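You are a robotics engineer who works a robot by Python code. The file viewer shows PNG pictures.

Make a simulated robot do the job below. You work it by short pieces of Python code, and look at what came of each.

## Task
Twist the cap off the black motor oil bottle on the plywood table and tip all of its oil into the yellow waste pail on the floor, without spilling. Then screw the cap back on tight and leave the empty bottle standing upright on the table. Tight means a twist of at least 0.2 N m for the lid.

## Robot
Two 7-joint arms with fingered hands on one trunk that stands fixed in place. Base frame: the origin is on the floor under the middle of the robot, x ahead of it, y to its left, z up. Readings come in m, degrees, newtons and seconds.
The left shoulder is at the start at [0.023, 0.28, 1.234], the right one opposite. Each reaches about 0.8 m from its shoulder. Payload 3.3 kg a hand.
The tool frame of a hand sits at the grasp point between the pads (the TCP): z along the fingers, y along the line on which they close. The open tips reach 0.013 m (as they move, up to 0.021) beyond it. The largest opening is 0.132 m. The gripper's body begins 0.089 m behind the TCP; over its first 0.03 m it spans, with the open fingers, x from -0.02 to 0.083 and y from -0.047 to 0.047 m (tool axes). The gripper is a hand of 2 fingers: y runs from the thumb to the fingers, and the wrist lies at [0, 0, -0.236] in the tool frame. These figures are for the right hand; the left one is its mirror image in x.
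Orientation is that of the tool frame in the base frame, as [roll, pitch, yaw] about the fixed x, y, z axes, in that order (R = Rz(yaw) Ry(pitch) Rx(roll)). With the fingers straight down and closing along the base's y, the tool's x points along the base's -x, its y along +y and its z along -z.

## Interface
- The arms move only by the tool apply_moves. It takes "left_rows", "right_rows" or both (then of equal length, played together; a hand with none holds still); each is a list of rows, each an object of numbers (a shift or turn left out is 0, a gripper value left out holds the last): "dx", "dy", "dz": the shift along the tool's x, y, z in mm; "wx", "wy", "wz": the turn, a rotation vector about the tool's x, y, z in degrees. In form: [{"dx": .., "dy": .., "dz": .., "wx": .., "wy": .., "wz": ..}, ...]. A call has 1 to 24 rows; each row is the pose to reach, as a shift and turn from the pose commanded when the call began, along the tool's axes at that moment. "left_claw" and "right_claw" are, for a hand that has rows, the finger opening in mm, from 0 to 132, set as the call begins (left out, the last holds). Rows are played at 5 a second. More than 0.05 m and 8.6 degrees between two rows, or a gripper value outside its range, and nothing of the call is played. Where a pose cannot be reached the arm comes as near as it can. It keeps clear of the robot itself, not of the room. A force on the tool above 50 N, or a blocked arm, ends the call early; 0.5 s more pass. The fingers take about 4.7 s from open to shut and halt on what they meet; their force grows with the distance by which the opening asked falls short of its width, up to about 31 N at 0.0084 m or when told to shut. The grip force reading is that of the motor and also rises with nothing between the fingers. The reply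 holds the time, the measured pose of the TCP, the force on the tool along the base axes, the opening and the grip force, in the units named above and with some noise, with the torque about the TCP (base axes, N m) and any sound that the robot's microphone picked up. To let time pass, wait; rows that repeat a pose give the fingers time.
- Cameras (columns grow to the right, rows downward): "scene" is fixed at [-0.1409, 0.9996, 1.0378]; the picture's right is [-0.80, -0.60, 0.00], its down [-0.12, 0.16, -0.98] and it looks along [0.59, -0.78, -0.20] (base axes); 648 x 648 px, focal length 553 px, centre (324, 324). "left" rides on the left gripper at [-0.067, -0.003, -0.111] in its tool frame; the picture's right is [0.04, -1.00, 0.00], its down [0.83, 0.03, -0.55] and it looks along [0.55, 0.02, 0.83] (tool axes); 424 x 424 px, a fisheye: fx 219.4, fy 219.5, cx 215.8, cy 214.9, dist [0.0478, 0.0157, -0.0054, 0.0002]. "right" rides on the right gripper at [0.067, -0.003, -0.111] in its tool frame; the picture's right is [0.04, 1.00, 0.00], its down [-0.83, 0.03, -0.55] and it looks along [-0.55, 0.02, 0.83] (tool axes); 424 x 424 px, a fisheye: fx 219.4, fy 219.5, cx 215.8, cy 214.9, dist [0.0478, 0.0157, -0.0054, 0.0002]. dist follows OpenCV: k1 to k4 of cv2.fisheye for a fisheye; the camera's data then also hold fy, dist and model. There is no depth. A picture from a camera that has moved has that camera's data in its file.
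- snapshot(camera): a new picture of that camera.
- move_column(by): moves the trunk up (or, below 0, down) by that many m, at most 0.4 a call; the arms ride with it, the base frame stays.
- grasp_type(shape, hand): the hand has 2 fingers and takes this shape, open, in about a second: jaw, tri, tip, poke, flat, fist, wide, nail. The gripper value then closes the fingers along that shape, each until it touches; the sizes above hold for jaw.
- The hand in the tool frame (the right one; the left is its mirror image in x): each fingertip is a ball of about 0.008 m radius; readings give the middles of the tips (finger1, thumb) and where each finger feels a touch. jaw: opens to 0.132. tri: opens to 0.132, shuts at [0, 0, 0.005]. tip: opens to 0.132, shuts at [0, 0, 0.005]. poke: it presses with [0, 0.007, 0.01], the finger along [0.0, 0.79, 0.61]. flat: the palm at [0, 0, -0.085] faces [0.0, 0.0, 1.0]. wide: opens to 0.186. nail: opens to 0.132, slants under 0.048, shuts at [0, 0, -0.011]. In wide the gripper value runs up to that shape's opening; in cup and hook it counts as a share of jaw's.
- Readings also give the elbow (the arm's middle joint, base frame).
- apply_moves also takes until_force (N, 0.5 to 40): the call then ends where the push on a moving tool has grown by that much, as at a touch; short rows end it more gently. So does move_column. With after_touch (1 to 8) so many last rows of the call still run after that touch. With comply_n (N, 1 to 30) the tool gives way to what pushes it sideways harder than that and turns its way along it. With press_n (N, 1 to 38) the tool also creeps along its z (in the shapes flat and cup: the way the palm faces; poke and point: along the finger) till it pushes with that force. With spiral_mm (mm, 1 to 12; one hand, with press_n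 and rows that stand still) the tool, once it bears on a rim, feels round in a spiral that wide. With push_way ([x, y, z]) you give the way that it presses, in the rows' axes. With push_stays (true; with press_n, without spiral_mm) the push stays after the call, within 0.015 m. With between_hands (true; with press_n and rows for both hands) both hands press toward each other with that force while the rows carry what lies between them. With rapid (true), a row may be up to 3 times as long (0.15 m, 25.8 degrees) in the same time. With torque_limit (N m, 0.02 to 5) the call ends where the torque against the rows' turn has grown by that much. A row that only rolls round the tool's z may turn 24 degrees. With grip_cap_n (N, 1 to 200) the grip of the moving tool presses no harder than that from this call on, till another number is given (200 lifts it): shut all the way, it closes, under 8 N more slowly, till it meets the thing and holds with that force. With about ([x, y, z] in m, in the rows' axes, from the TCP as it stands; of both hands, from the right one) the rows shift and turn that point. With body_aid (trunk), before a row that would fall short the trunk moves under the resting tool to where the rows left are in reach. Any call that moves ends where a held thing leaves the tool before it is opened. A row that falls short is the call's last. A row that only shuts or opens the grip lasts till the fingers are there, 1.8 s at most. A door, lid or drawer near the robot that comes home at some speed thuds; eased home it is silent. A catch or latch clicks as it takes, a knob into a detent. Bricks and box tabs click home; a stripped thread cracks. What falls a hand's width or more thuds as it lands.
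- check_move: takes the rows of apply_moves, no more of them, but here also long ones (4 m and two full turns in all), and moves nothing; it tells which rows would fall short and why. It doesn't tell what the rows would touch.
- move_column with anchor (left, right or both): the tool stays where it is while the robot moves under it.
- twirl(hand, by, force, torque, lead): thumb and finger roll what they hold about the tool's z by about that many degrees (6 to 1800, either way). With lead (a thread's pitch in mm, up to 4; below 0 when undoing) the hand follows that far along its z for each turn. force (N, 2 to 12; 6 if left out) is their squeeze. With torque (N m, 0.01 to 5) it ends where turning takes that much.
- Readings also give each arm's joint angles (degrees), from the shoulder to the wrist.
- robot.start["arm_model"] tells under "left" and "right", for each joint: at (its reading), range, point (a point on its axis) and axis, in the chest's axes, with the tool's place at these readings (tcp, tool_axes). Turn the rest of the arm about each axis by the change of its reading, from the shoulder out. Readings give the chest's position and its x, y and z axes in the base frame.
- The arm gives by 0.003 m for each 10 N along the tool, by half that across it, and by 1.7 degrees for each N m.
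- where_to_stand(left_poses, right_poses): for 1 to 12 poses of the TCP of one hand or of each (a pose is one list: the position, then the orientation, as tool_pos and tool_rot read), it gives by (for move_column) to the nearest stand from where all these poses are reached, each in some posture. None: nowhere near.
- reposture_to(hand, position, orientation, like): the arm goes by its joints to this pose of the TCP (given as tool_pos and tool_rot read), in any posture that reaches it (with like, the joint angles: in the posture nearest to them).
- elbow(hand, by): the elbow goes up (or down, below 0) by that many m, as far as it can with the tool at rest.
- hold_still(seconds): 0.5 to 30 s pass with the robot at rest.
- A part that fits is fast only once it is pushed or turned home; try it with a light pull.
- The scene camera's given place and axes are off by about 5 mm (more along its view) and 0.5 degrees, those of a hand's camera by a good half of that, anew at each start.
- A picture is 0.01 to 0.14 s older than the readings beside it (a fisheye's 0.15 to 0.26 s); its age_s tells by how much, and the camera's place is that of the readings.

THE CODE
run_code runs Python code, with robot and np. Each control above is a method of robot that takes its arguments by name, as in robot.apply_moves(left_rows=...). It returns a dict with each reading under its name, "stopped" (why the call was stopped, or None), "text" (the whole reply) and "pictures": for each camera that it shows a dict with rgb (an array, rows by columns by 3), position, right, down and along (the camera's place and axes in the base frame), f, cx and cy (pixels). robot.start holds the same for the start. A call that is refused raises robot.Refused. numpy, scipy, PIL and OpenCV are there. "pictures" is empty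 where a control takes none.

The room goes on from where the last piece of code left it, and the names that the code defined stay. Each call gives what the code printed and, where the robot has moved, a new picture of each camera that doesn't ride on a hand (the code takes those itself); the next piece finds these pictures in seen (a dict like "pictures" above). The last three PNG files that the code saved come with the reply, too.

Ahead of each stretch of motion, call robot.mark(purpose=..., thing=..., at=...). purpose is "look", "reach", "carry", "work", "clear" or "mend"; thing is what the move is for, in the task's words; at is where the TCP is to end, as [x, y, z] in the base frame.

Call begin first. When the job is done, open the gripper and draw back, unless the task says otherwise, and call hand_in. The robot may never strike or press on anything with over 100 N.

Request:
begin()

```text
The code runs in /workdir/runs/start0.
t: 0.0
left_tool_pos: [0.307, 0.3591, 1.2025]
left_tool_rot: [-179.9, 0.0, -179.9]
left_wrist_force: [0.2, -0.2, 0.2]
left_moment: [-0.01, -0.02, -0.01]
left_width: 0.132
left_grasp_force: 0.0
left_shape: jaw
left_fingertips: [[-0.0001, 0.0737, 0.0051], [0.0004, -0.0753, 0.0051]]
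left_joint angles: [-10.4, 146.6, 34.7, 106.9, -79.9, 55.5, -133.4]
left_elbow: [0.0973, 0.4259, 1.4786]
right_tool_pos: [0.2848, 0.016, 1.1935]
right_tool_rot: [-179.9, 0.0, -180.0]
right_wrist_force: [-0.1, -0.6, 0.0]
right_moment: [-0.01, 0.01, 0.02]
right_width: 0.1317
right_grasp_force: 0.1
right_shape: jaw
right_fingertips: [[0.0002, 0.075, 0.0046], [-0.0001, -0.0738, 0.005]]
right_joint angles: [146.1, -14.2, -97.3, 75.1, -83.8, 57.0, 88.9]
right_elbow: [0.1842, -0.1793, 1.4586]
trunk travel left (down, up): [-0.516, 0.245]
chest position: [0.007, 0.0022, 1.2334]
chest axes: [[0.9998, 0.0, -0.0191], [0.0, 1.0, -0.0018], [0.0191, 0.0018, 0.9998]]
at 0 s; pictures: scene
```

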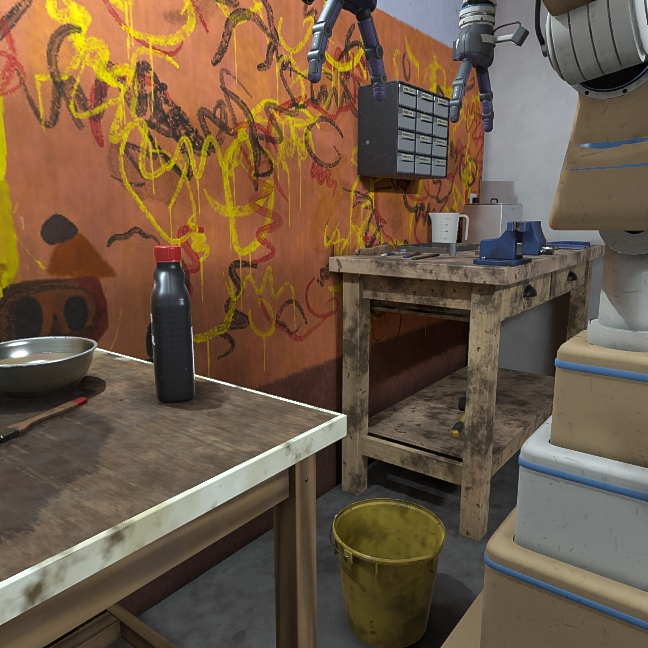

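```python
from PIL import Image
import json
print({k:v for k,v in robot.start.items() if k not in('pictures','text')})
P={}
for c in ['scene','left','right']:
    r=robot.snapshot(camera=c)
    p=r['pictures'][c]; P[c]=p
    print(c,{k:v for k,v in p.items() if k!='rgb'})
    im=Image.fromarray(p['rgb']); im=im.resize((im.width*2,im.height*2),Image.LANCZOS); im.save(f'{c}0.png')
```

```text
{'stopped': None, 't': 0.0, 'left_tool_pos': [0.307, 0.3591, 1.2025], 'left_tool_rot': [-179.9, 0.0, -179.9], 'left_wrist_force': [0.2, -0.2, 0.2], 'left_moment': [-0.01, -0.02, -0.01], 'left_width': 0.132, 'left_grasp_force': 0.0, 'left_shape': 'jaw', 'left_fingertips': [[-0.0001, 0.0737, 0.0051], [0.0004, -0.0753, 0.0051]], 'left_joint angles': [-10.4, 146.6, 34.7, 106.9, -79.9, 55.5, -133.4], 'left_elbow': [0.0973, 0.4259, 1.4786], 'right_tool_pos': [0.2848, 0.016, 1.1935], 'right_tool_rot': [-179.9, 0.0, -180.0], 'right_wrist_force': [-0.1, -0.6, 0.0], 'right_moment': [-0.01, 0.01, 0.02], 'right_width': 0.1317, 'right_grasp_force': 0.1, 'right_shape': 'jaw', 'right_fingertips': [[0.0002, 0.075, 0.0046], [-0.0001, -0.0738, 0.005]], 'right_joint angles': [146.1, -14.2, -97.3, 75.1, -83.8, 57.0, 88.9], 'right_elbow': [0.1842, -0.1793, 1.4586], 'trunk travel left (down, up)': [-0.516, 0.245], 'chest position': [0.007, 0.0022, 1.2334], 'chest axes': [[0.9998, 0.0, -0.0191], [0.0, 1.0, -0.0018], [0.0191, 0.0018, 0.9998]], 'arm_model': {'left': {'at': [-10.35, 146.56, 34.71, 106.94, -79.92, 55.53, -133.42], 'range': [[-66.0, 170.0], [-23.0, 147.0], [-147.0, 147.0], [2.0, 144.0], [-84.0, 84.0], [-115.0, 115.0], [-172.0, 172.0]], 'point': [[0.0167, 0.2119, 0.0013], [0.0167, 0.278, 0.0014], [0.0296, 0.326, 0.0732], [0.0842, 0.4246, 0.2455], [0.2506, 0.3138, 0.2524], [0.2938, 0.354, 0.2133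], [0.295, 0.3542, 0.1583]], 'axis': [[0.0, -1.0, -0.0018], [0.9842, 0.0004, -0.1771], [-0.1478, -0.5496, -0.8223], [0.4802, 0.687, -0.5454], [-0.3933, -0.3872, -0.8339], [-0.6879, 0.7257, -0.0125], [-0.0211, -0.0027, 0.9998]], 'slides': [False, False, False, False, False, False, False], 'tcp': [0.2988, 0.3547, -0.023], 'tool_axes': [[-0.9998, -0.0009, -0.0211], [-0.0009, 1.0, 0.0027], [0.0211, 0.0027, -0.9998]]}, 'right': {'at': [146.14, -14.25, -97.33, 75.06, -83.77, 56.97, 88.92], 'range': [[-66.0, 170.0], [-23.0, 147.0], [-147.0, 147.0], [2.0, 144.0], [-84.0, 84.0], [-115.0, 115.0], [-172.0, 172.0]], 'point': [[0.0167, -0.2164, 0.0005], [0.0167, -0.2824, 0.0004], [0.0637, -0.2611, 0.0709], [0.1725, -0.184, 0.2276], [0.2093, 0.0122, 0.2408], [0.2694, 0.0112, 0.2034], [0.2706, 0.0113, 0.1484]], 'axis': [[0.0, -1.0, -0.0018], [0.8319, 0.001, -0.555], [0.5379, 0.2447, 0.8067], [-0.8425, 0.1227, 0.5246], [0.5273, -0.0115, 0.8496], [0.0181, 0.9998, 0.0023], [0.021, 0.0019, -0.9998]], 'slides': [False, False, False, False, False, False, False], 'tcp': [0.2744, 0.0117, -0.0329], 'tool_axes': [[-0.9998, -0.0007, -0.021], [-0.0007, 1.0, 0.0019], [0.021, 0.0019, -0.9998]]}}}
scene {'position': array([-0.1409,  0.9996,  1.0378]), 'right': array([-0.7976, -0.6032,  0.    ]), 'down': array([-0.1217,  0.1609, -0.9794]), 'along': array([ 0.5908, -0.7812, -0.2017]), 'f': 553.3, 'cx': 324.0, 'cy': 324.0, 'age_s': 0.106}
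left {'position': array([0.3752, 0.3571, 1.3137]), 'right': array([-0.0404, -0.9992,  0.001 ]), 'down': array([-0.832 ,  0.0342,  0.5537]), 'along': array([-0.5533,  0.0215, -0.8327]), 'f': 219.4, 'cx': 215.8, 'cy': 214.9, 'fy': 219.5, 'dist': array([ 0.0478,  0.0157, -0.0054,  0.0002]), 'model': 'fisheye', 'age_s': 0.186}
right {'position': array([0.2169, 0.0131, 1.3046]), 'right': array([-0.0427,  0.999 , -0.0018]), 'down': array([0.8318, 0.0367, 0.5539]), 'along': array([ 0.5535,  0.0221, -0.8325]), 'f': 219.4, 'cx': 215.8, 'cy': 214.9, 'fy': 219.5, 'dist': array([ 0.0478,  0.0157, -0.0054,  0.0002]), 'model': 'fisheye', 'age_s': 0.193}
at 0 s; pictures: scene0.png, left0.png, right0.png
```

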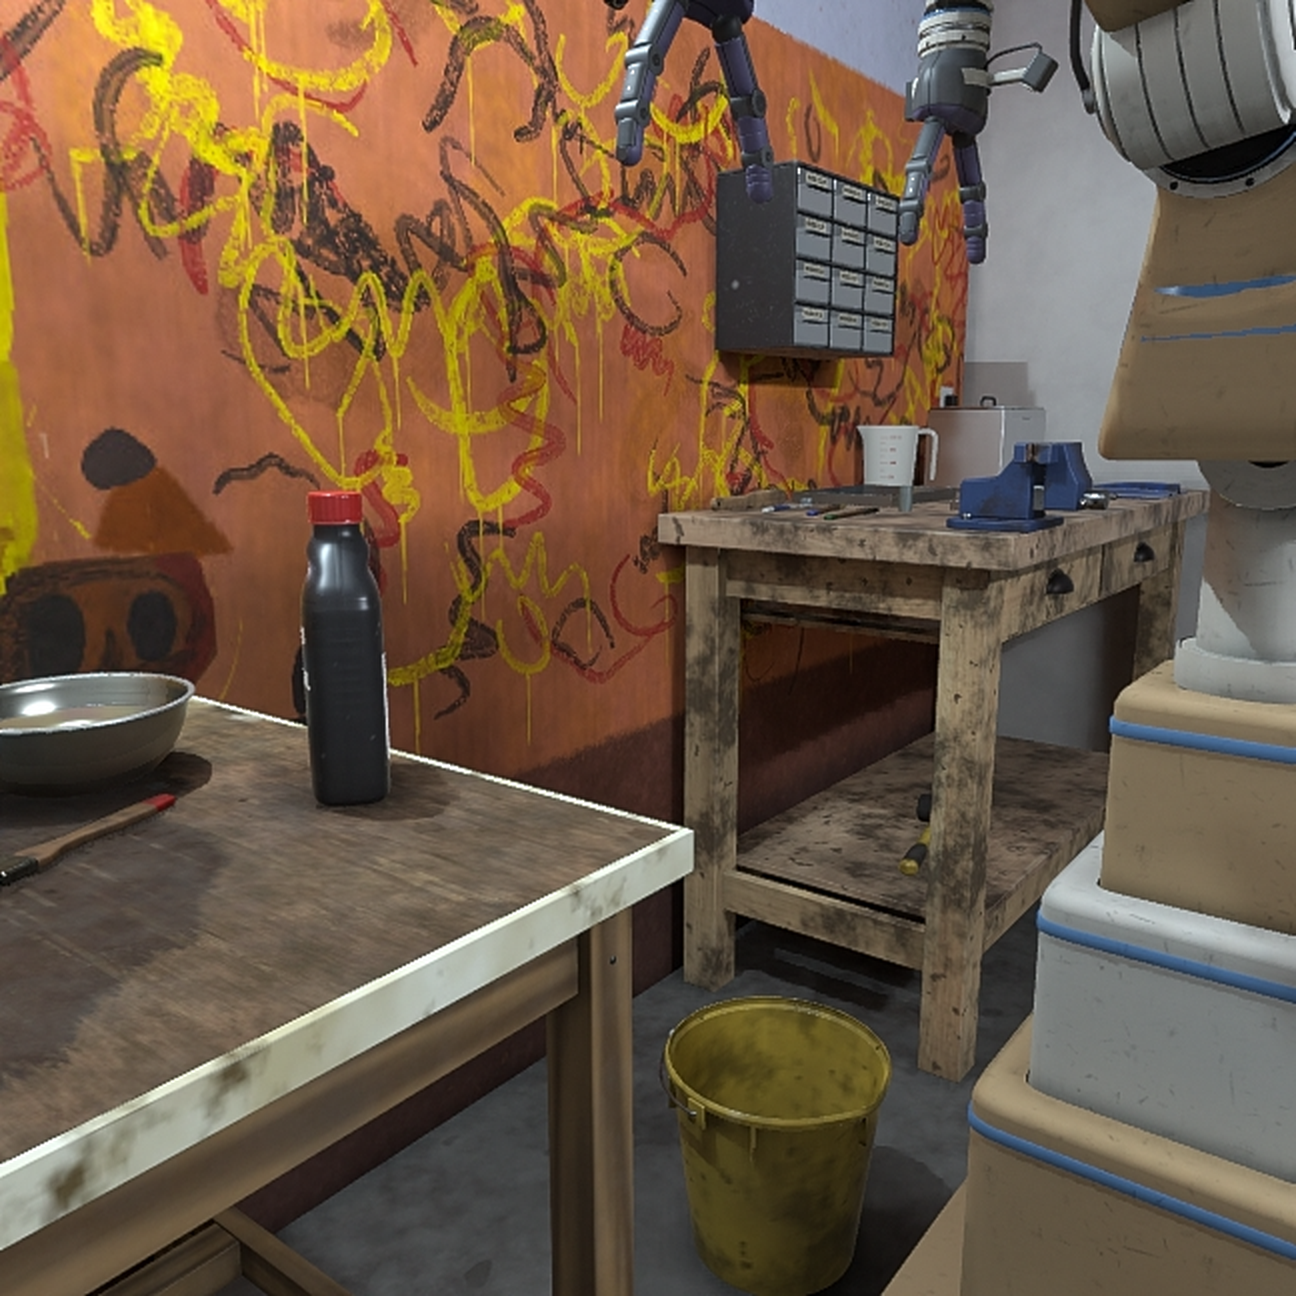

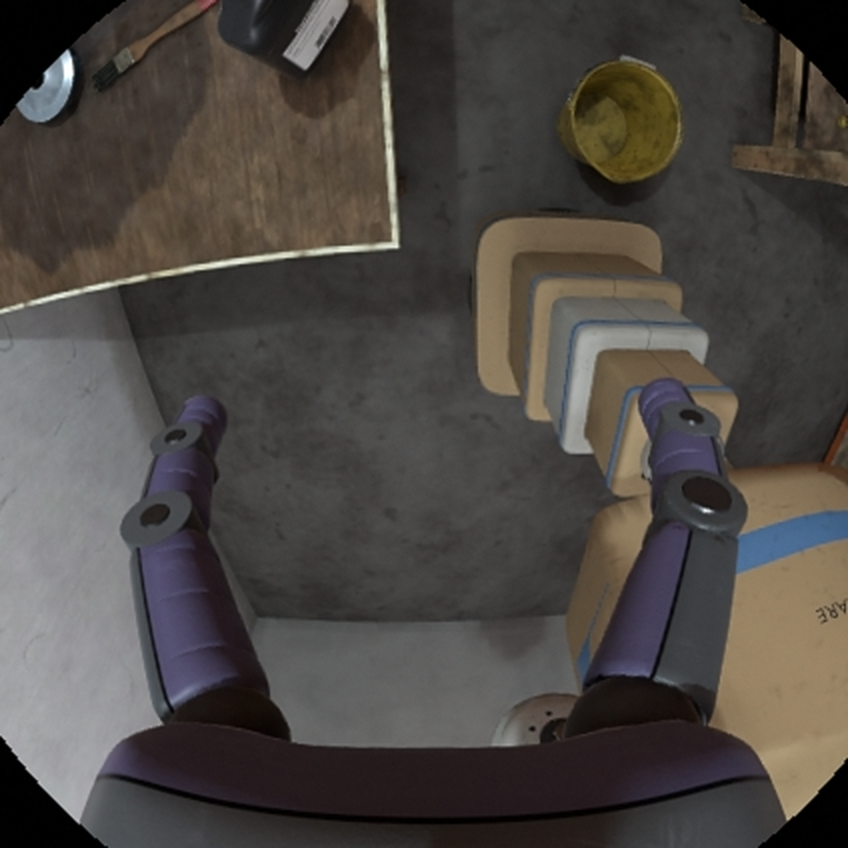

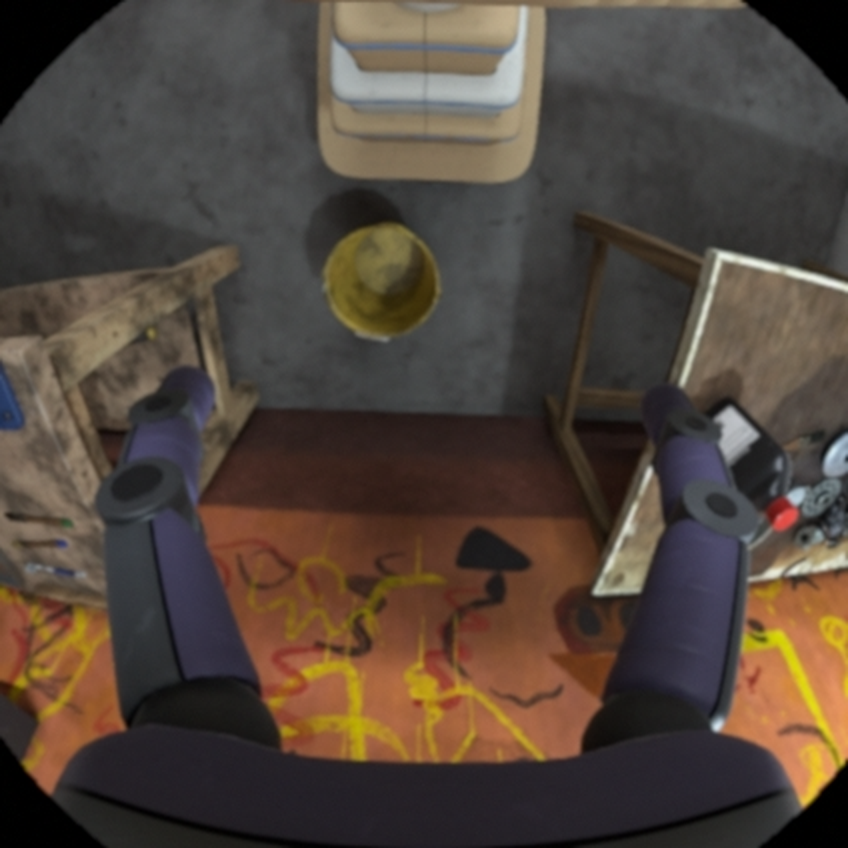

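```python
import cv2
from scipy.spatial.transform import Rotation as Rot
np.set_printoptions(precision=4,suppress=True)
def ray(p,u,v):
    if 'dist' in p and p.get('model')=='fisheye':
        K=np.array([[p['f'],0,p['cx']],[0,p['fy'],p['cy']],[0,0,1]])
        xd=(u-p['cx'])/p['f']; yd=(v-p['cy'])/p['fy']; td=np.hypot(xd,yd); t=td; k=p['dist']
        for _ in range(20):
            f=t*(1+k[0]*t**2+k[1]*t**4+k[2]*t**6+k[3]*t**8)-td
            t-=f/(1+3*k[0]*t**2+5*k[1]*t**4+7*k[2]*t**6+9*k[3]*t**8)
        c=np.array([np.sin(t)*xd/max(td,1e-9),np.sin(t)*yd/max(td,1e-9),np.cos(t)])
    else:
        c=np.array([(u-p['cx'])/p['f'],(v-p['cy'])/p['f'],1.])
    d=c[0]*p['right']+c[1]*p['down']+c[2]*p['along']
    return np.array(p['position']),d/np.linalg.norm(d)
def proj(p,X):
    X=np.atleast_2d(X)-p['position']
    x,y,z=X@p['right'],X@p['down'],X@p['along']
    if p.get('model')=='fisheye':
        r=np.hypot(x,y); t=np.arctan2(r,z); k=p['dist']
        td=t*(1+k[0]*t**2+k[1]*t**4+k[2]*t**6+k[3]*t**8)
        return np.stack([p['cx']+p['f']*td*x/r,p['cy']+p['fy']*td*y/r],1)
    return np.stack([p['cx']+p['f']*x/z,p['cy']+p['f']*y/z],1)
def tri(rs):
    A=np.zeros((3,3));b=np.zeros(3)
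    for o,d in rs:
        M=np.eye(3)-np.outer(d,d);A+=M;b+=M@o
    X=np.linalg.solve(A,b)
    return X,[float(np.linalg.norm(np.cross(X-o,d))) for o,d in rs]
def onz(r,z):
    o,d=r; return o+d*(z-o[2])/d[2]
def crop(p,x0,y0,x1,y1,s,name,grid=10,gamma=1.0,pts=None):
    a=p['rgb'][y0:y1,x0:x1]
    if gamma!=1: a=(255*(a/255.)**gamma).astype(np.uint8)
    a=cv2.resize(a,None,fx=s,fy=s,interpolation=cv2.INTER_CUBIC).copy()
    if grid:
        for x in range((x0//grid+1)*grid,x1,grid):
            X=int((x-x0+.5)*s); cv2.line(a,(X,0),(X,8),(0,255,255),1); cv2.putText(a,str(x),(X-12,20),0,.35,(0,255,255))
        for y in range((y0//grid+1)*grid,y1,grid):
            Y=int((y-y0+.5)*s); cv2.line(a,(0,Y),(8,Y),(0,255,255),1); cv2.putText(a,str(y),(10,Y+4),0,.35,(0,255,255))
    if pts is not None:
        for u,v in pts: cv2.circle(a,(int((u-x0+.5)*s),int((v-y0+.5)*s)),1,(0,255,0),-1)
    Image.fromarray(a).save(name)
crop(P['scene'],120,235,230,415,6,'a.png',gamma=.7)
crop(P['left'],90,0,210,60,8,'b.png',gamma=.6)
crop(P['right'],330,180,424,290,9,'c.png',gamma=.7)
print('table corner',tri([ray(P['scene'],346,415),ray(P['left'],199,123),ray(P['right'],355,124.5)]))
print('cap',tri([ray(P['scene'],167,248),ray(P['right'],392,258)]))
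print('pail',tri([ray(P['scene'],389,529),ray(P['left'],313,61),ray(P['right'],191,140)]))
```

```text
table corner (array([0.2766, 0.3975, 0.7537]), [0.003287398867535729, 0.005996857014074703, 0.005825725998826103])
cap (array([0.5427, 0.4821, 0.9839]), [0.0012621297841064526, 0.001262129784106223])
pail (array([ 0.4898, -0.0972,  0.2529]), [0.00468858977597953, 0.00715218367094735, 0.0030380813783847083])
at 0 s; pictures: a.png, b.png, c.png
```

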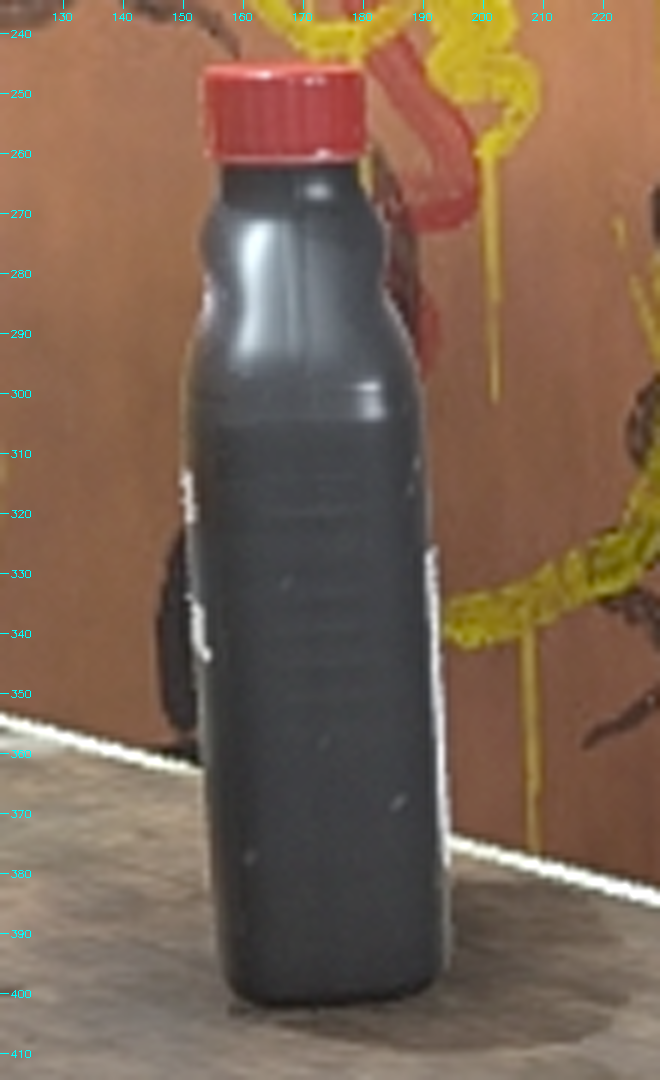

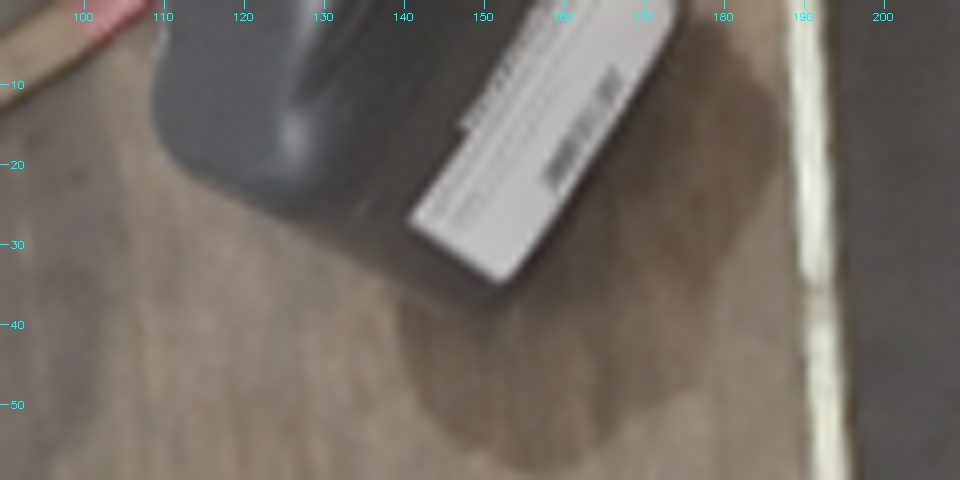

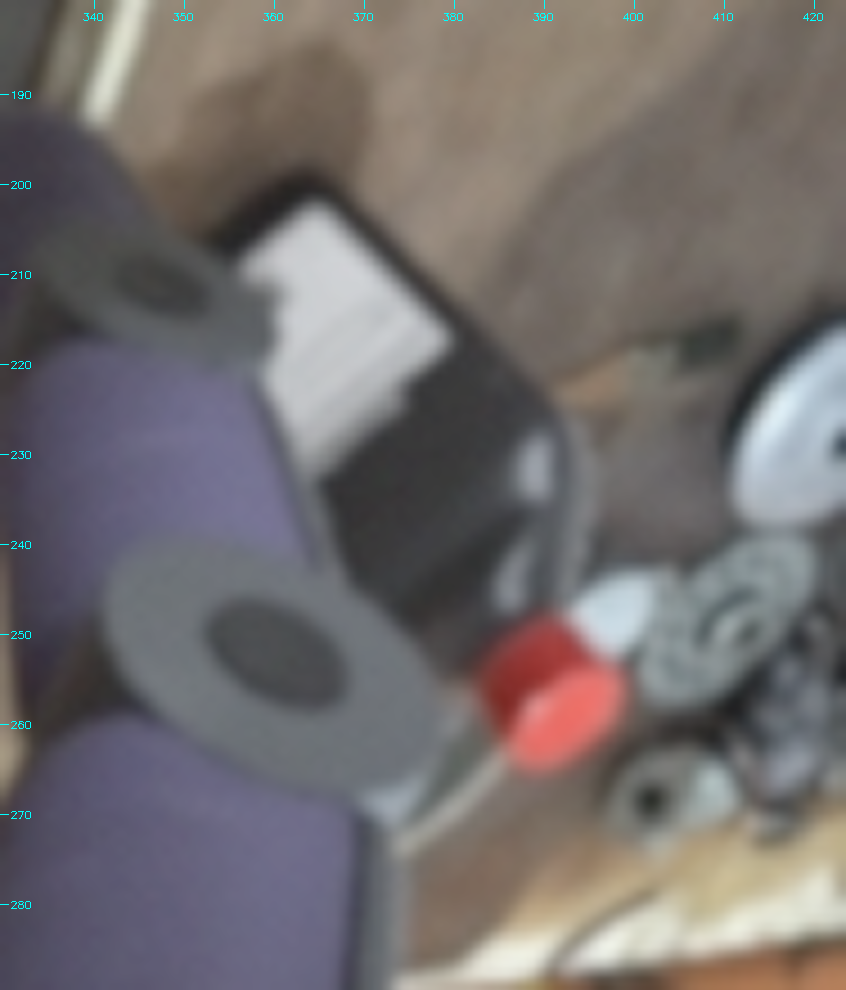

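```python
def snap(c,n=4):
    ps=[robot.snapshot(camera=c)['pictures'][c] for _ in range(n)]
    p=dict(ps[-1]); p['rgb']=np.mean([q['rgb'] for q in ps],0).round().astype(np.uint8)
    for k in('position','right','down','along'): p[k]=np.mean([q[k] for q in ps],0)
    return p
for c in P: P[c]=snap(c,6)
S,L,R=P['scene'],P['left'],P['right']
print('label low corner',tri([ray(L,152,34.5),ray(R,364.5,202),ray(S,193.5,385)]))
print('label low corner',tri([ray(L,152,34.5),ray(R,364.5,202)]))
print('label up corner',tri([ray(L,140.5,27),ray(R,380,217.5),ray(S,191.5,326)]))
print('cap top',tri([ray(S,167,246),ray(R,392.3,258.6)]))
for z in (0.75,):
  print('near bottom',onz(ray(S,176,402),z))
  print('table corner',onz(ray(S,346,415),z),onz(ray(L,199,123),z),onz(ray(R,355,124.5),z))
  print('table edge',onz(ray(S,100,349),z),onz(ray(L,193,0),z),onz(ray(R,296,297),z),onz(ray(S,0,583),z),onz(ray(L,0,156),z))
  print('label low',onz(ray(L,152,34.5),z+.02),onz(ray(L,174,3),z+.02))
  print('brush',onz(ray(S,87,402),z),onz(ray(S,0,440),z))
  print('bowl',onz(ray(S,97,345),z+.07),onz(ray(S,30,395),z))
crop(S,320,485,460,648,6,'a.png',gamma=.7)
crop(L,265,15,355,105,9,'b.png',gamma=.7)
crop(R,150,95,235,180,9,'c.png',gamma=.7)
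```

```text
label low corner (array([0.4954, 0.4889, 0.7838]), [0.005207490862879244, 0.002208323632955796, 0.004849539726713823])
label low corner (array([0.4984, 0.4925, 0.781 ]), [0.002913808329063719, 0.0029138083290636474])
label up corner (array([0.4933, 0.4872, 0.8735]), [0.004112227218681334, 0.002055051996105184, 0.0035308929356884697])
cap top (array([0.5428, 0.4816, 0.9865]), [0.0008968833965414665, 0.0008968833965413316])
near bottom [0.5257 0.4938 0.75  ]
table corner [0.2868 0.3818 0.75  ] [0.2796 0.4027 0.75  ] [0.273  0.3946 0.75  ]
table edge [0.9218 0.3797 0.75  ] [0.5813 0.3994 0.75  ] [1.0134 0.4077 0.75  ] [0.2954 0.8459 0.75  ] [0.2786 1.1155 0.75  ]
label low [0.5038 0.4942 0.77  ] [0.5714 0.4398 0.77  ]
brush [0.6344 0.576  0.75  ] [0.589  0.7208 0.75  ]
bowl [0.6919 0.5185 0.82  ] [0.7373 0.6128 0.75  ]
at 0 s; pictures: a.png, b.png, c.png
```

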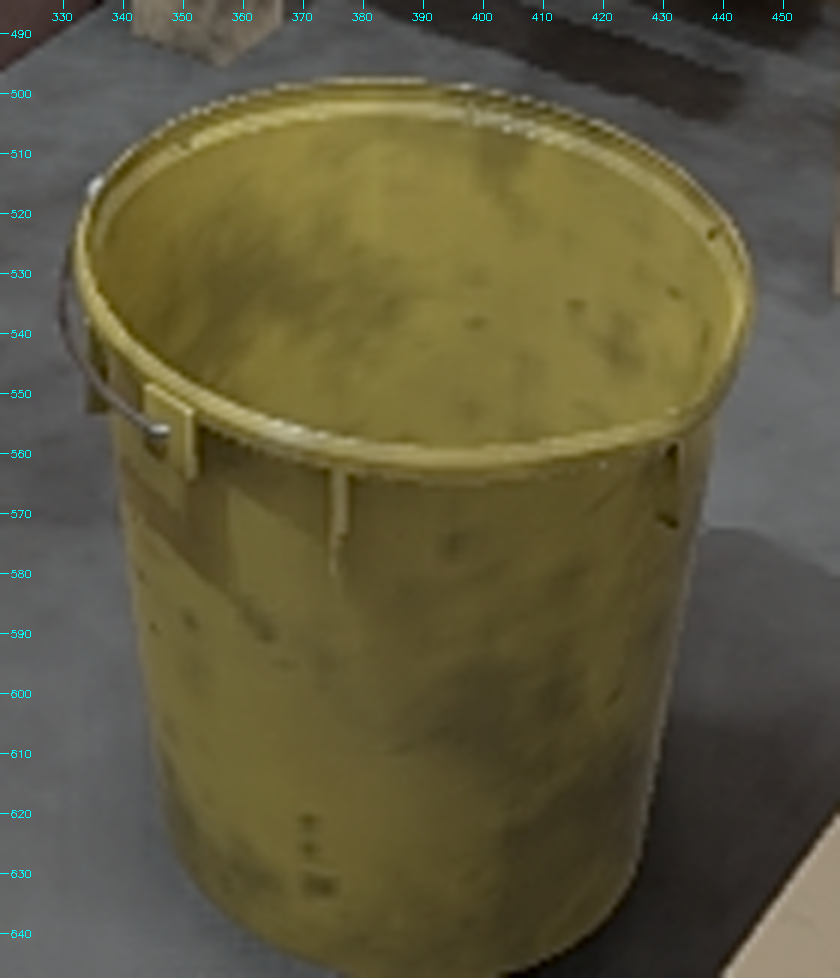

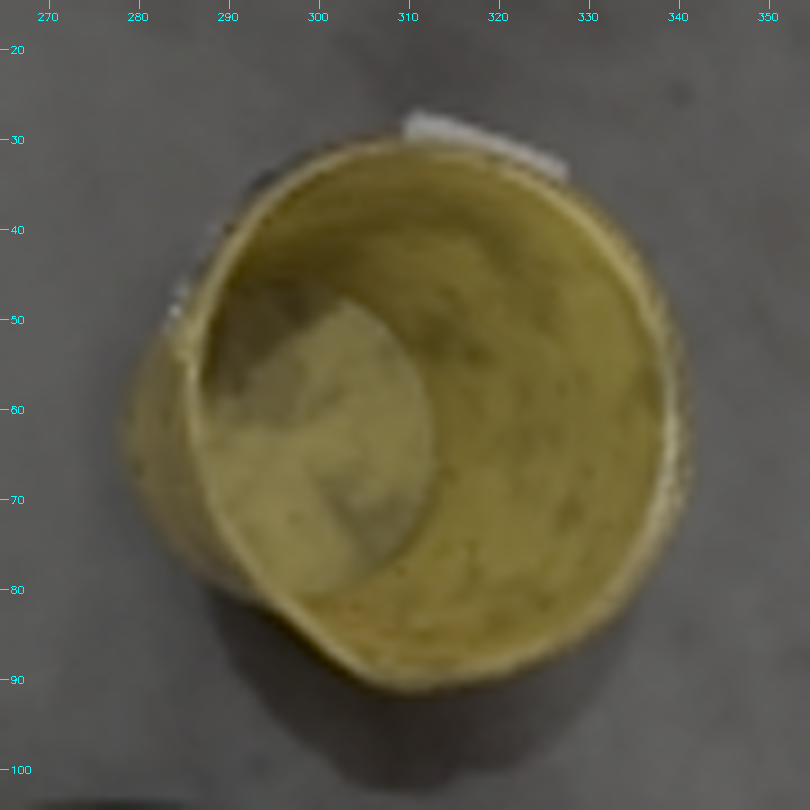

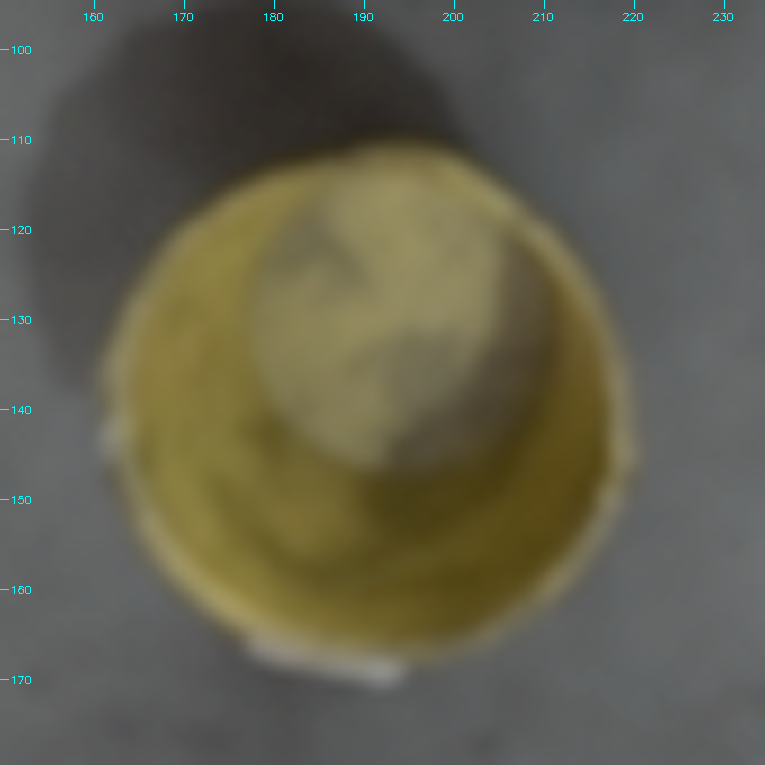

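```python
from scipy.optimize import least_squares
rimS=[(332,526),(345,508),(380,497),(410,500.5),(435,515),(445,533),(400,563.5),(370,561),(345,548)]
rimL=[(285,58),(290,40),(310,29.5),(330,37),(340.5,60),(334,81),(289,75)]
rimR=[(161,138),(169,120),(219.5,140),(213,122),(211,160),(195,168),(168,158)]
def res(x):
    o=[]
    for p,pts in((S,rimS),(L,rimL),(R,rimR)):
        for u,v in pts:
            X=onz(ray(p,u,v),x[2]); o.append(np.hypot(X[0]-x[0],X[1]-x[1])-x[3])
    return o
f=least_squares(res,[.49,-.1,.26,.14]);print('pail',f.x,np.abs(f.fun).max())
AM=robot.start['arm_model']
def fk(h,q,full=False):
    m=AM[h]; Rm=np.eye(3); t=np.zeros(3); pts=[];axs=[]
    for i in range(7):
        a=np.array(m['axis'][i]);a/=np.linalg.norm(a); p=np.array(m['point'][i])
        pts.append(Rm@p+t);axs.append(Rm@a)
        Ri=Rot.from_rotvec(a*np.radians(q[i]-m['at'][i])).as_matrix()
        t=Rm@(p-Ri@p)+t; Rm=Rm@Ri
    T=np.array(m['tool_axes']).T
    if full: return Rm@np.array(m['tcp'])+t,Rm@T,np.array(pts),np.array(axs)
    return Rm@np.array(m['tcp'])+t,Rm@T
C0=np.array(robot.start['chest position']);CA=np.array(robot.start['chest axes']).T
for h in('left','right'):
    p,Rm,pts,axs=fk(h,robot.start[h+'_joint angles'],True); print(C0+CA@p,CA@Rm,C0+CA@pts[3])
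    p,Rm,pts,axs=fk(h,np.zeros(7),True); print('zero',p,Rm,pts,axs,sep='\n')
```

```text
pail [ 0.4929 -0.1004  0.2572  0.1435] 0.009864842047561134
[0.3056 0.3569 1.204 ] [[-1.     -0.0013  0.002 ]
 [-0.0014  1.      0.0015]
 [-0.002   0.0015 -1.    ]] [0.0961 0.4271 1.4765]
zero
[ 0.0188  0.2796 -0.795 ]
[[-0.0002  1.      0.0026]
 [ 1.      0.0001  0.002 ]
 [ 0.002   0.0026 -1.    ]]
[[ 0.0167  0.2119  0.0013]
 [ 0.0167  0.278   0.0014]
 [ 0.0169  0.2781 -0.0859]
 [ 0.0458  0.2785 -0.2898]
 [ 0.018   0.2789 -0.4879]
 [ 0.0182  0.2791 -0.5587]
 [ 0.0183  0.2792 -0.6137]]
[[ 0.     -1.     -0.0018]
 [ 1.      0.0001  0.0026]
 [-0.0027 -0.0018  1.    ]
 [ 0.0001 -1.     -0.0019]
 [ 1.      0.0002  0.0027]
 [ 0.0002 -1.     -0.0019]
 [-0.0026 -0.002   1.    ]]
[0.2805 0.0136 1.1952] [[-1.     -0.0009  0.0005]
 [-0.0009  1.      0.0003]
 [-0.0005  0.0003 -1.    ]] [ 0.184  -0.1816  1.458 ]
zero
[ 0.0188 -0.281  -0.796 ]
[[-0.      1.      0.0026]
 [ 1.     -0.      0.0017]
 [ 0.0017  0.0026 -1.    ]]
[[ 0.0167 -0.2164  0.0005]
 [ 0.0167 -0.2824  0.0004]
 [ 0.0169 -0.2823 -0.087 ]
 [ 0.0458 -0.282  -0.2907]
 [ 0.018  -0.2816 -0.4888]
 [ 0.0182 -0.2815 -0.5596]
 [ 0.0183 -0.2814 -0.6146]]
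[[ 0.     -1.     -0.0018]
 [-1.      0.     -0.0026]
 [ 0.0026  0.0018 -1.    ]
 [-0.     -1.     -0.0018]
 [-1.     -0.     -0.0027]
 [ 0.     -1.     -0.0017]
 [ 0.0026  0.0017 -1.    ]]
at 0 s; pictures: none, as the robot has not moved
```

```python
def Rside(yaw,pitch=0,roll=0):
    # left hand: z horizontal at yaw, x down; pitch>0 = fingers down; roll about tool z
    R0=np.array([[0,0,1],[0,1,0],[-1,0,0.]])
    return Rot.from_euler('z',yaw,degrees=True).as_matrix()@Rot.from_euler('y',pitch,degrees=True).as_matrix()@R0@Rot.from_euler('z',roll,degrees=True).as_matrix()
def Rdown(yaw):
    return Rot.from_euler('z',yaw,degrees=True).as_matrix()@np.diag([-1.,1,-1])
def rpy(Rm): return list(Rot.from_matrix(Rm).as_euler('xyz',degrees=True))
def mat(r): return Rot.from_euler('xyz',r,degrees=True).as_matrix()
def ik(h,p,Rm,dz,q0,w=1e-4):
    rng=np.array(AM[h]['range']); pc=CA.T@(np.array(p)-C0-[0,0,dz]); Rc=CA.T@Rm
    q0=np.clip(q0,rng[:,0]+.01,rng[:,1]-.01)
    def f(q):
        a,b=fk(h,q); return np.r_[(a-pc)*5,Rot.from_matrix(Rc.T@b).as_rotvec(),w*np.radians(q-q0)]
    s=least_squares(f,q0,bounds=(rng[:,0],rng[:,1]),x_scale=57.,max_nfev=60)
    return s.x,np.linalg.norm(s.fun[:6])
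def elb(h,q,dz): return C0+[0,0,dz]+CA@fk(h,q,True)[2][3]
def sols(h,p,Rm,dz,n=14):
    rng=np.array(AM[h]['range']); rs=np.random.RandomState(0); out=[]
    for i in range(n):
        q,e=ik(h,p,Rm,dz,rs.uniform(rng[:,0],rng[:,1])*.7)
        if e<2e-3: out.append(q)
    out.sort(key=lambda q:elb(h,q,dz)[2])
    for q in out: print('  ',q.round(0),elb(h,q,dz).round(3))
import warnings; warnings.filterwarnings('ignore')
for dz in(-.15,-.25):
    print('grasp',dz); sols('left',[.545,.48,.86],Rside(-38),dz)
    print('pregrasp',dz); sols('left',[.545-.09,.48+.07,.86],Rside(-38),dz)
print(robot.where_to_stand(left_poses=[[.545,.48,.86]+rpy(Rside(-38,1))]))
print(robot.where_to_stand(left_poses=[[.53,-.03,.42]+rpy(Rside(-38,1,120))]))
```

```text
grasp -0.15
   [ 51.  35. 118.   7. -60. -87.  28.] [0.188 0.467 0.931]
   [ 50.  37. 115.   2. -59. -83.  27.] [0.18  0.476 0.933]
   [ 50.  37. 115.   2. -58. -83.  27.] [0.179 0.477 0.933]
   [  46.   48.  -79.   19.   60.   64. -153.] [0.182 0.478 0.937]
   [  45.   58.  -77.   39.   44.   57. -169.] [0.154 0.511 0.96 ]
   [  45.   58.  -76.   41.   41.   57. -172.] [0.151 0.514 0.961]
   [ 36.  61. -48.  51.   1.  58. 156.] [0.13  0.525 0.963]
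   [ 36.  61. -50.  50.   5.  58. 158.] [0.131 0.525 0.964]
   [ 42.  55. -28.  36. -48.  57. 116.] [0.159 0.51  0.964]
   [  68.   18.  109.   50.    4. -111.  -28.] [0.267 0.397 0.971]
   [  68.   18.  107.   50.    8. -111.  -32.] [0.267 0.398 0.971]
   [  67.   21.   99.   45.   32. -110.  -51.] [0.261 0.41  0.973]
   [ 52.  52. -36.  22. -59.  62. 104.] [0.188 0.499 0.98 ]
   [ 53.  52. -37.  21. -59.  62. 104.] [0.19  0.498 0.981]
pregrasp -0.15
   [  43.   46.  137.    2.  -57. -103.   26.] [0.133 0.504 0.93 ]
   [  43.   46.  137.    2.  -57. -103.   26.] [0.133 0.504 0.93 ]
   [  43.   46.  137.    2.  -57. -103.   26.] [0.133 0.504 0.93 ]
   [  51.   42.  142.   16.  -59. -115.   27.] [0.166 0.488 0.935]
   [  30.   58.  -52.   24.   57.   80. -156.] [0.123 0.514 0.939]
   [  24.   64.  -50.   37.   46.   73. -168.] [0.099 0.531 0.954]
   [  22.   65.  -48.   40.   41.   72. -172.] [0.093 0.535 0.958]
   [ 14.  68. -33.  49.  14.  71. 166.] [0.075 0.545 0.97 ]
   [ 13.  68. -30.  50.   9.  71. 162.] [0.074 0.545 0.971]
   [ 14.  68. -22.  49. -15.  71. 143.] [0.077 0.546 0.973]
   [ 34.  65. -32.  32. -51.  75. 113.] [0.117 0.539 0.983]
   [ 38.  65. -37.  28. -54.  77. 109.] [0.127 0.536 0.986]
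   [  60.   45.   93.   16.   59. -115.  -77.] [0.181 0.507 0.987]
   [ 40.  64. -39.  27. -55.  78. 108.] [0.13  0.535 0.987]
grasp -0.25
   [ 36.  59.  -5.  56. -57.  40. 124.] [0.134 0.53  0.877]
   [ 44.  54.   6.  43. -76.  29. 108.] [0.16  0.517 0.878]
   [ 49.  51.  12.  35. -84.  21. 100.] [0.173 0.512 0.885]
   [ 39.  73. -44.  68.  -3.  49. 164.] [0.104 0.553 0.913]
   [ 39.  73. -44.  68.  -2.  49. 164.] [0.104 0.553 0.914]
   [  67.   74.  -94.   64.   33.   46. -172.] [0.12  0.553 0.939]
   [  73.   73. -104.   62.   40.   45. -167.] [0.126 0.551 0.943]
   [  82.   69. -125.   56.   57.   40. -154.] [0.144 0.544 0.949]
pregrasp -0.25
   [ 13.  72.   7.  56. -57.  58. 125.] [0.07  0.558 0.903]
   [ 34.  69.  -3.  40. -79.  54. 105.] [0.104 0.553 0.912]
   [ -9.  77.   6.  67. -11.  62. 158.] [0.04  0.565 0.918]
   [ 42.  69. -11.  33. -84.  54.  98.] [0.116 0.551 0.921]
   [  54.   76.  -97.   44.   75.   54. -138.] [0.099 0.557 0.923]
   [-11.  79.  -0.  67.   6.  62. 169.] [0.041 0.566 0.926]
   [-10.  80.  -3.  67.  10.  62. 172.] [0.042 0.567 0.927]
   [  29.   83.  -60.   59.   48.   59. -161.] [0.065 0.566 0.936]
   [  25.   83.  -54.   60.   45.   60. -163.] [0.063 0.566 0.936]
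{'stopped': None, 'text': 'by: -0.4', 'by': -0.4, 'pictures': {}}
{'stopped': None, 'text': 'by: -0.5', 'by': -0.5, 'pictures': {}}
at 0 s; pictures: scene
```

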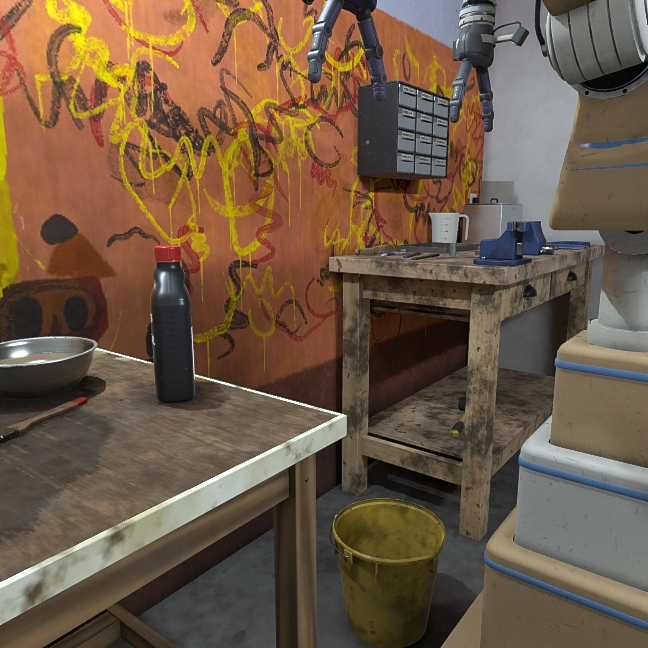

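```python
for yaw in(-38,-65):
    print('hold',yaw); sols('left',[.45,.02,.86],Rside(yaw),-.25,12)
print('right cap'); sols('right',[.45,.02,.98],Rdown(0),-.25,12)
print('right cap near'); sols('right',[.38,-.03,.92],Rdown(0),-.25,12)
for roll,p in((60,[.53,-.01,.42]),(140,[.53,-.04,.46]),(-60,[.43,-.17,.42]),(-140,[.45,-.15,.46])):
    print('pour',roll); sols('left',p,Rside(-38,0,roll),-.51,10)
```

```text
hold -38
   [  3. -17.  -5. 128. -44. -43. 103.] [0.06  0.191 0.708]
   [  2. -23.  -0. 128. -50. -43. 102.] [0.058 0.167 0.716]
   [ 18.  18. -41. 129.  -1. -41. 115.] [0.127 0.351 0.72 ]
   [ 22.  22. -47. 129.   5. -41. 116.] [0.141 0.368 0.731]
   [ 39.  31. -70. 129.  25. -41. 122.] [0.192 0.409 0.782]
hold -65
   [ 25.   4.   1. 110. -72. -13. 132.] [0.169 0.3   0.731]
   [ 26.  -6.  12. 108. -84. -18. 129.] [0.173 0.257 0.733]
   [ 48.  42. -59. 114. -12.  -1. 152.] [0.202 0.458 0.835]
   [ 48.  42. -59. 114. -12.  -1. 152.] [0.203 0.458 0.836]
right cap
right cap near
   [ 139.  -17. -118.   58.  -84.   60.   66.] [ 0.215 -0.173  1.177]
   [ 139.  -17. -118.   58.  -84.   60.   66.] [ 0.215 -0.173  1.177]
   [ 142.  -15. -121.   64.  -73.   63.   75.] [ 0.208 -0.179  1.188]
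pour 60
   [ 13.  -1. -26.  80. -13.  -0.  34.] [0.108 0.263 0.444]
   [  9. -12.  -7.  79. -28.  -4.  20.] [0.094 0.216 0.447]
   [ 17.   6. -39.  80.  -1.   1.  44.] [0.125 0.291 0.45 ]
   [ 17.   6. -40.  80.  -0.   1.  45.] [0.126 0.293 0.45 ]
   [  9. -16.  -2.  78. -33.  -6.  16.] [0.092 0.201 0.451]
   [ 10. -22.   8.  77. -40. -10.   8.] [0.092 0.177 0.459]
   [ 28.  15. -64.  80.  19.  -1.  62.] [0.167 0.329 0.473]
   [ 33.  16. -74.  79.  26.  -3.  69.] [0.184 0.336 0.485]
pour 140
   [ 11. -12. -16.  85. -20. -10. -56.] [0.098 0.21  0.45 ]
   [ 17.   0. -36.  85.  -3.  -8. -40.] [0.126 0.265 0.45 ]
   [ 18.   2. -40.  85.  -0.  -8. -37.] [0.132 0.273 0.452]
   [  9. -18.  -9.  84. -26. -12. -62.] [0.092 0.188 0.455]
   [ 22.   6. -48.  85.   7.  -8. -31.] [0.147 0.29  0.459]
   [ 26.   9. -56.  85.  13.  -9. -25.] [0.163 0.305 0.468]
   [ 27.  10. -58.  85.  14.  -9. -24.] [0.167 0.307 0.47 ]
   [ 49.  15. -95.  82.  39. -18.   0.] [0.236 0.33  0.528]
pour -60
   [ 11. -13. -59.  72.  22.   1. 152.] [0.087 0.189 0.453]
   [ 17. -11. -69.  71.  30.  -3. 161.] [0.111 0.2   0.457]
   [  35.   -9. -101.   65.   51.  -19. -172.] [0.18  0.208 0.487]
   [  35.   -9. -101.   65.   51.  -19. -172.] [0.18  0.208 0.487]
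   [  35.   -9. -101.   65.   51.  -19. -172.] [0.18  0.208 0.487]
   [  35.   -9. -101.   65.   51.  -19. -172.] [0.18  0.208 0.487]
   [  35.   -9. -101.   65.   51.  -19. -172.] [0.18  0.208 0.487]
   [  40.  -10. -109.   64.   55.  -24. -166.] [0.194 0.205 0.498]
pour -140
   [  12.  -11.  -54.   83.   17.   -8. -130.] [0.093 0.202 0.451]
   [  12.  -11.  -54.   83.   17.   -8. -130.] [0.093 0.202 0.451]
   [   7.  -15.  -46.   83.   10.   -7. -137.] [0.074 0.186 0.451]
   [  27.   -4.  -77.   81.   35.  -15. -111.] [0.154 0.232 0.467]
   [  27.   -4.  -78.   80.   36.  -15. -110.] [0.157 0.233 0.468]
   [  28.   -4.  -78.   80.   36.  -15. -110.] [0.158 0.233 0.468]
   [  30.   -3.  -82.   80.   39.  -17. -107.] [0.166 0.235 0.472]
   [  64.  -11. -135.   74.   63.  -49.  -64.] [0.266 0.204 0.579]
at 0 s; pictures: none, as the robot has not moved
```

```python
for p in([.40,-.06,.72],[.42,-.08,.68]):
    print('right cap',p); sols('right',p,Rdown(0),-.25,14)
    for yaw in(-45,-60):
        print('hold',yaw); sols('left',np.array(p)-[0,0,.1],Rside(yaw),-.25,8)
u=np.array([np.cos(np.radians(-38)),np.sin(np.radians(-38)),0])
pre=np.array([.545,.483,.88])-.12*u
q,e=ik('left',pre,Rside(-38),-.25,np.array([5,75,5,62,-38,60,140.]));print(q,e)
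q0=np.array(robot.start['left_joint angles'])
for s in np.linspace(0,1,11):
    a,b=fk('left',q0+(q-q0)*s);print((C0+CA@a).round(3),(CA@b)[:,2].round(2),elb('left',q0+(q-q0)*s,0).round(2))
qpre=q
```

```text
right cap [0.4, -0.06, 0.72]
   [103.  -2. -99.  75. -84.  14.  77.] [ 0.308 -0.241  1.039]
   [103.  -2. -99.  75. -84.  14.  77.] [ 0.308 -0.241  1.039]
   [103.  -2. -99.  75. -84.  14.  77.] [ 0.308 -0.241  1.04 ]
   [ 103.   -2. -100.   76.  -83.   15.   78.] [ 0.308 -0.241  1.041]
hold -45
   [  4.   8. -50.  84.   6.   9.  98.] [0.056 0.297 0.694]
   [ 13.  13. -69.  83.  23.   7. 110.] [0.095 0.319 0.703]
   [ 14.  13. -70.  83.  24.   7. 111.] [0.097 0.32  0.703]
   [ -9. -21.   1.  80. -46.  -1.  61.] [0.006 0.176 0.711]
   [ -9. -23.   4.  79. -48.  -2.  59.] [0.007 0.168 0.714]
hold -60
   [  6. -23.  24.  66. -73. -17.  57.] [0.074 0.177 0.715]
   [  6. -23.  24.  66. -73. -17.  57.] [0.074 0.177 0.715]
   [ 22.  18. -69.  80.   7.  16. 118.] [0.135 0.347 0.722]
   [ 25.  19. -75.  79.  13.  16. 122.] [0.146 0.35  0.727]
right cap [0.42, -0.08, 0.68]
   [ 96.  -0. -98.  69. -84.   7.  70.] [ 0.314 -0.251  1.004]
   [ 96.  -0. -98.  69. -84.   7.  70.] [ 0.314 -0.251  1.004]
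   [ 96.  -0. -99.  69. -84.   8.  70.] [ 0.314 -0.251  1.005]
   [  99.   -1. -104.   71.  -79.   12.   72.] [ 0.313 -0.25   1.017]
hold -45
   [ 10.   1. -54.  65.   9.  19. 102.] [0.088 0.264 0.699]
   [ 15.   4. -67.  63.  22.  17. 113.] [0.107 0.273 0.704]
   [ 16.   4. -69.  63.  23.  17. 114.] [0.11  0.274 0.704]
   [  2. -23.   9.  56. -49.   5.  48.] [0.057 0.171 0.715]
hold -60
   [ 24.   8. -67.  59.   5.  27. 116.] [0.146 0.297 0.719]
   [ 18. -19.  26.  35. -67.  -9.  40.] [0.128 0.199 0.723]
   [ 27.   9. -77.  59.  16.  26. 125.] [0.158 0.299 0.725]
[  1.3429  75.2618  12.7655  61.5973 -42.5438  60.5861 138.001 ] 8.859221605151775e-08
[0.306 0.357 1.204] [ 0.  0. -1.] [0.1  0.43 1.48]
[0.327 0.36  1.21 ] [ 0.08 -0.18 -0.98] [0.09 0.46 1.46]
[0.348 0.368 1.218] [ 0.17 -0.34 -0.93] [0.08 0.49 1.43]
[0.368 0.383 1.225] [ 0.26 -0.48 -0.84] [0.07 0.51 1.41]
[0.386 0.403 1.23 ] [ 0.35 -0.58 -0.73] [0.07 0.53 1.38]
[0.402 0.427 1.231] [ 0.44 -0.66 -0.61] [0.06 0.55 1.35]
[0.416 0.455 1.226] [ 0.53 -0.71 -0.47] [0.06 0.56 1.31]
[0.428 0.484 1.213] [ 0.6  -0.72 -0.34] [0.05 0.57 1.28]
[0.437 0.512 1.193] [ 0.67 -0.71 -0.21] [0.05 0.57 1.24]
[0.445 0.537 1.165] [ 0.74 -0.67 -0.1 ] [0.05 0.57 1.2 ]
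[0.45  0.557 1.13 ] [ 0.79 -0.62  0.  ] [0.05 0.56 1.17]
at 0 s; pictures: none, as the robot has not moved
```

```python
ST={}
def upd(r,show=True):
    ST.update({k:v for k,v in r.items() if k!='pictures'})
    if show: print(r['text'])
    return r
robot.mark(purpose='reach',thing='black motor oil bottle',at=[.545,.483,.88])
r=upd(robot.reposture_to(hand='left',position=[float(v) for v in pre+[0,0,.25]],orientation=[float(v) for v in rpy(Rside(-38))],like=[float(v) for v in qpre]))
L1=snap('left');S1=snap('scene')
crop(L1,0,0,424,424,2,'a.png',grid=50)
crop(L1,150,210,290,380,6,'b.png',gamma=.6)
```

```text
t: 4.7
left_tool_pos: [0.452, 0.558, 1.1277]
left_tool_rot: [2.9, 89.8, -35.5]
left_wrist_force: [-0.3, 0.4, -0.6]
left_moment: [0.01, 0.02, 0.0]
left_width: 0.132
left_grasp_force: 0.1
left_shape: jaw
left_fingertips: [[-0.0001, 0.0737, 0.0051], [0.0004, -0.0753, 0.0051]]
left_joint angles: [0.5, 75.3, 13.5, 62.2, -42.0, 60.7, 138.4]
left_elbow: [0.0505, 0.5643, 1.1633]
right_tool_pos: [0.285, 0.0164, 1.1939]
right_tool_rot: [-179.8, -0.1, -180.0]
right_wrist_force: [-0.2, 0.2, -0.3]
right_moment: [-0.02, 0.0, -0.02]
right_width: 0.1317
right_grasp_force: 0.0
right_shape: jaw
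right_fingertips: [[0.0002, 0.075, 0.0046], [-0.0001, -0.0738, 0.005]]
right_joint angles: [146.3, -14.1, -97.5, 75.0, -83.9, 57.2, 88.6]
right_elbow: [0.1839, -0.183, 1.453]
trunk travel left (down, up): [-0.516, 0.245]
chest position: [0.0068, 0.0039, 1.2318]
chest axes: [[0.9998, -0.0001, -0.0191], [0.0, 1.0, -0.0032], [0.0191, 0.0032, 0.9998]]
at 5 s; pictures: scene, a.png, b.png
```

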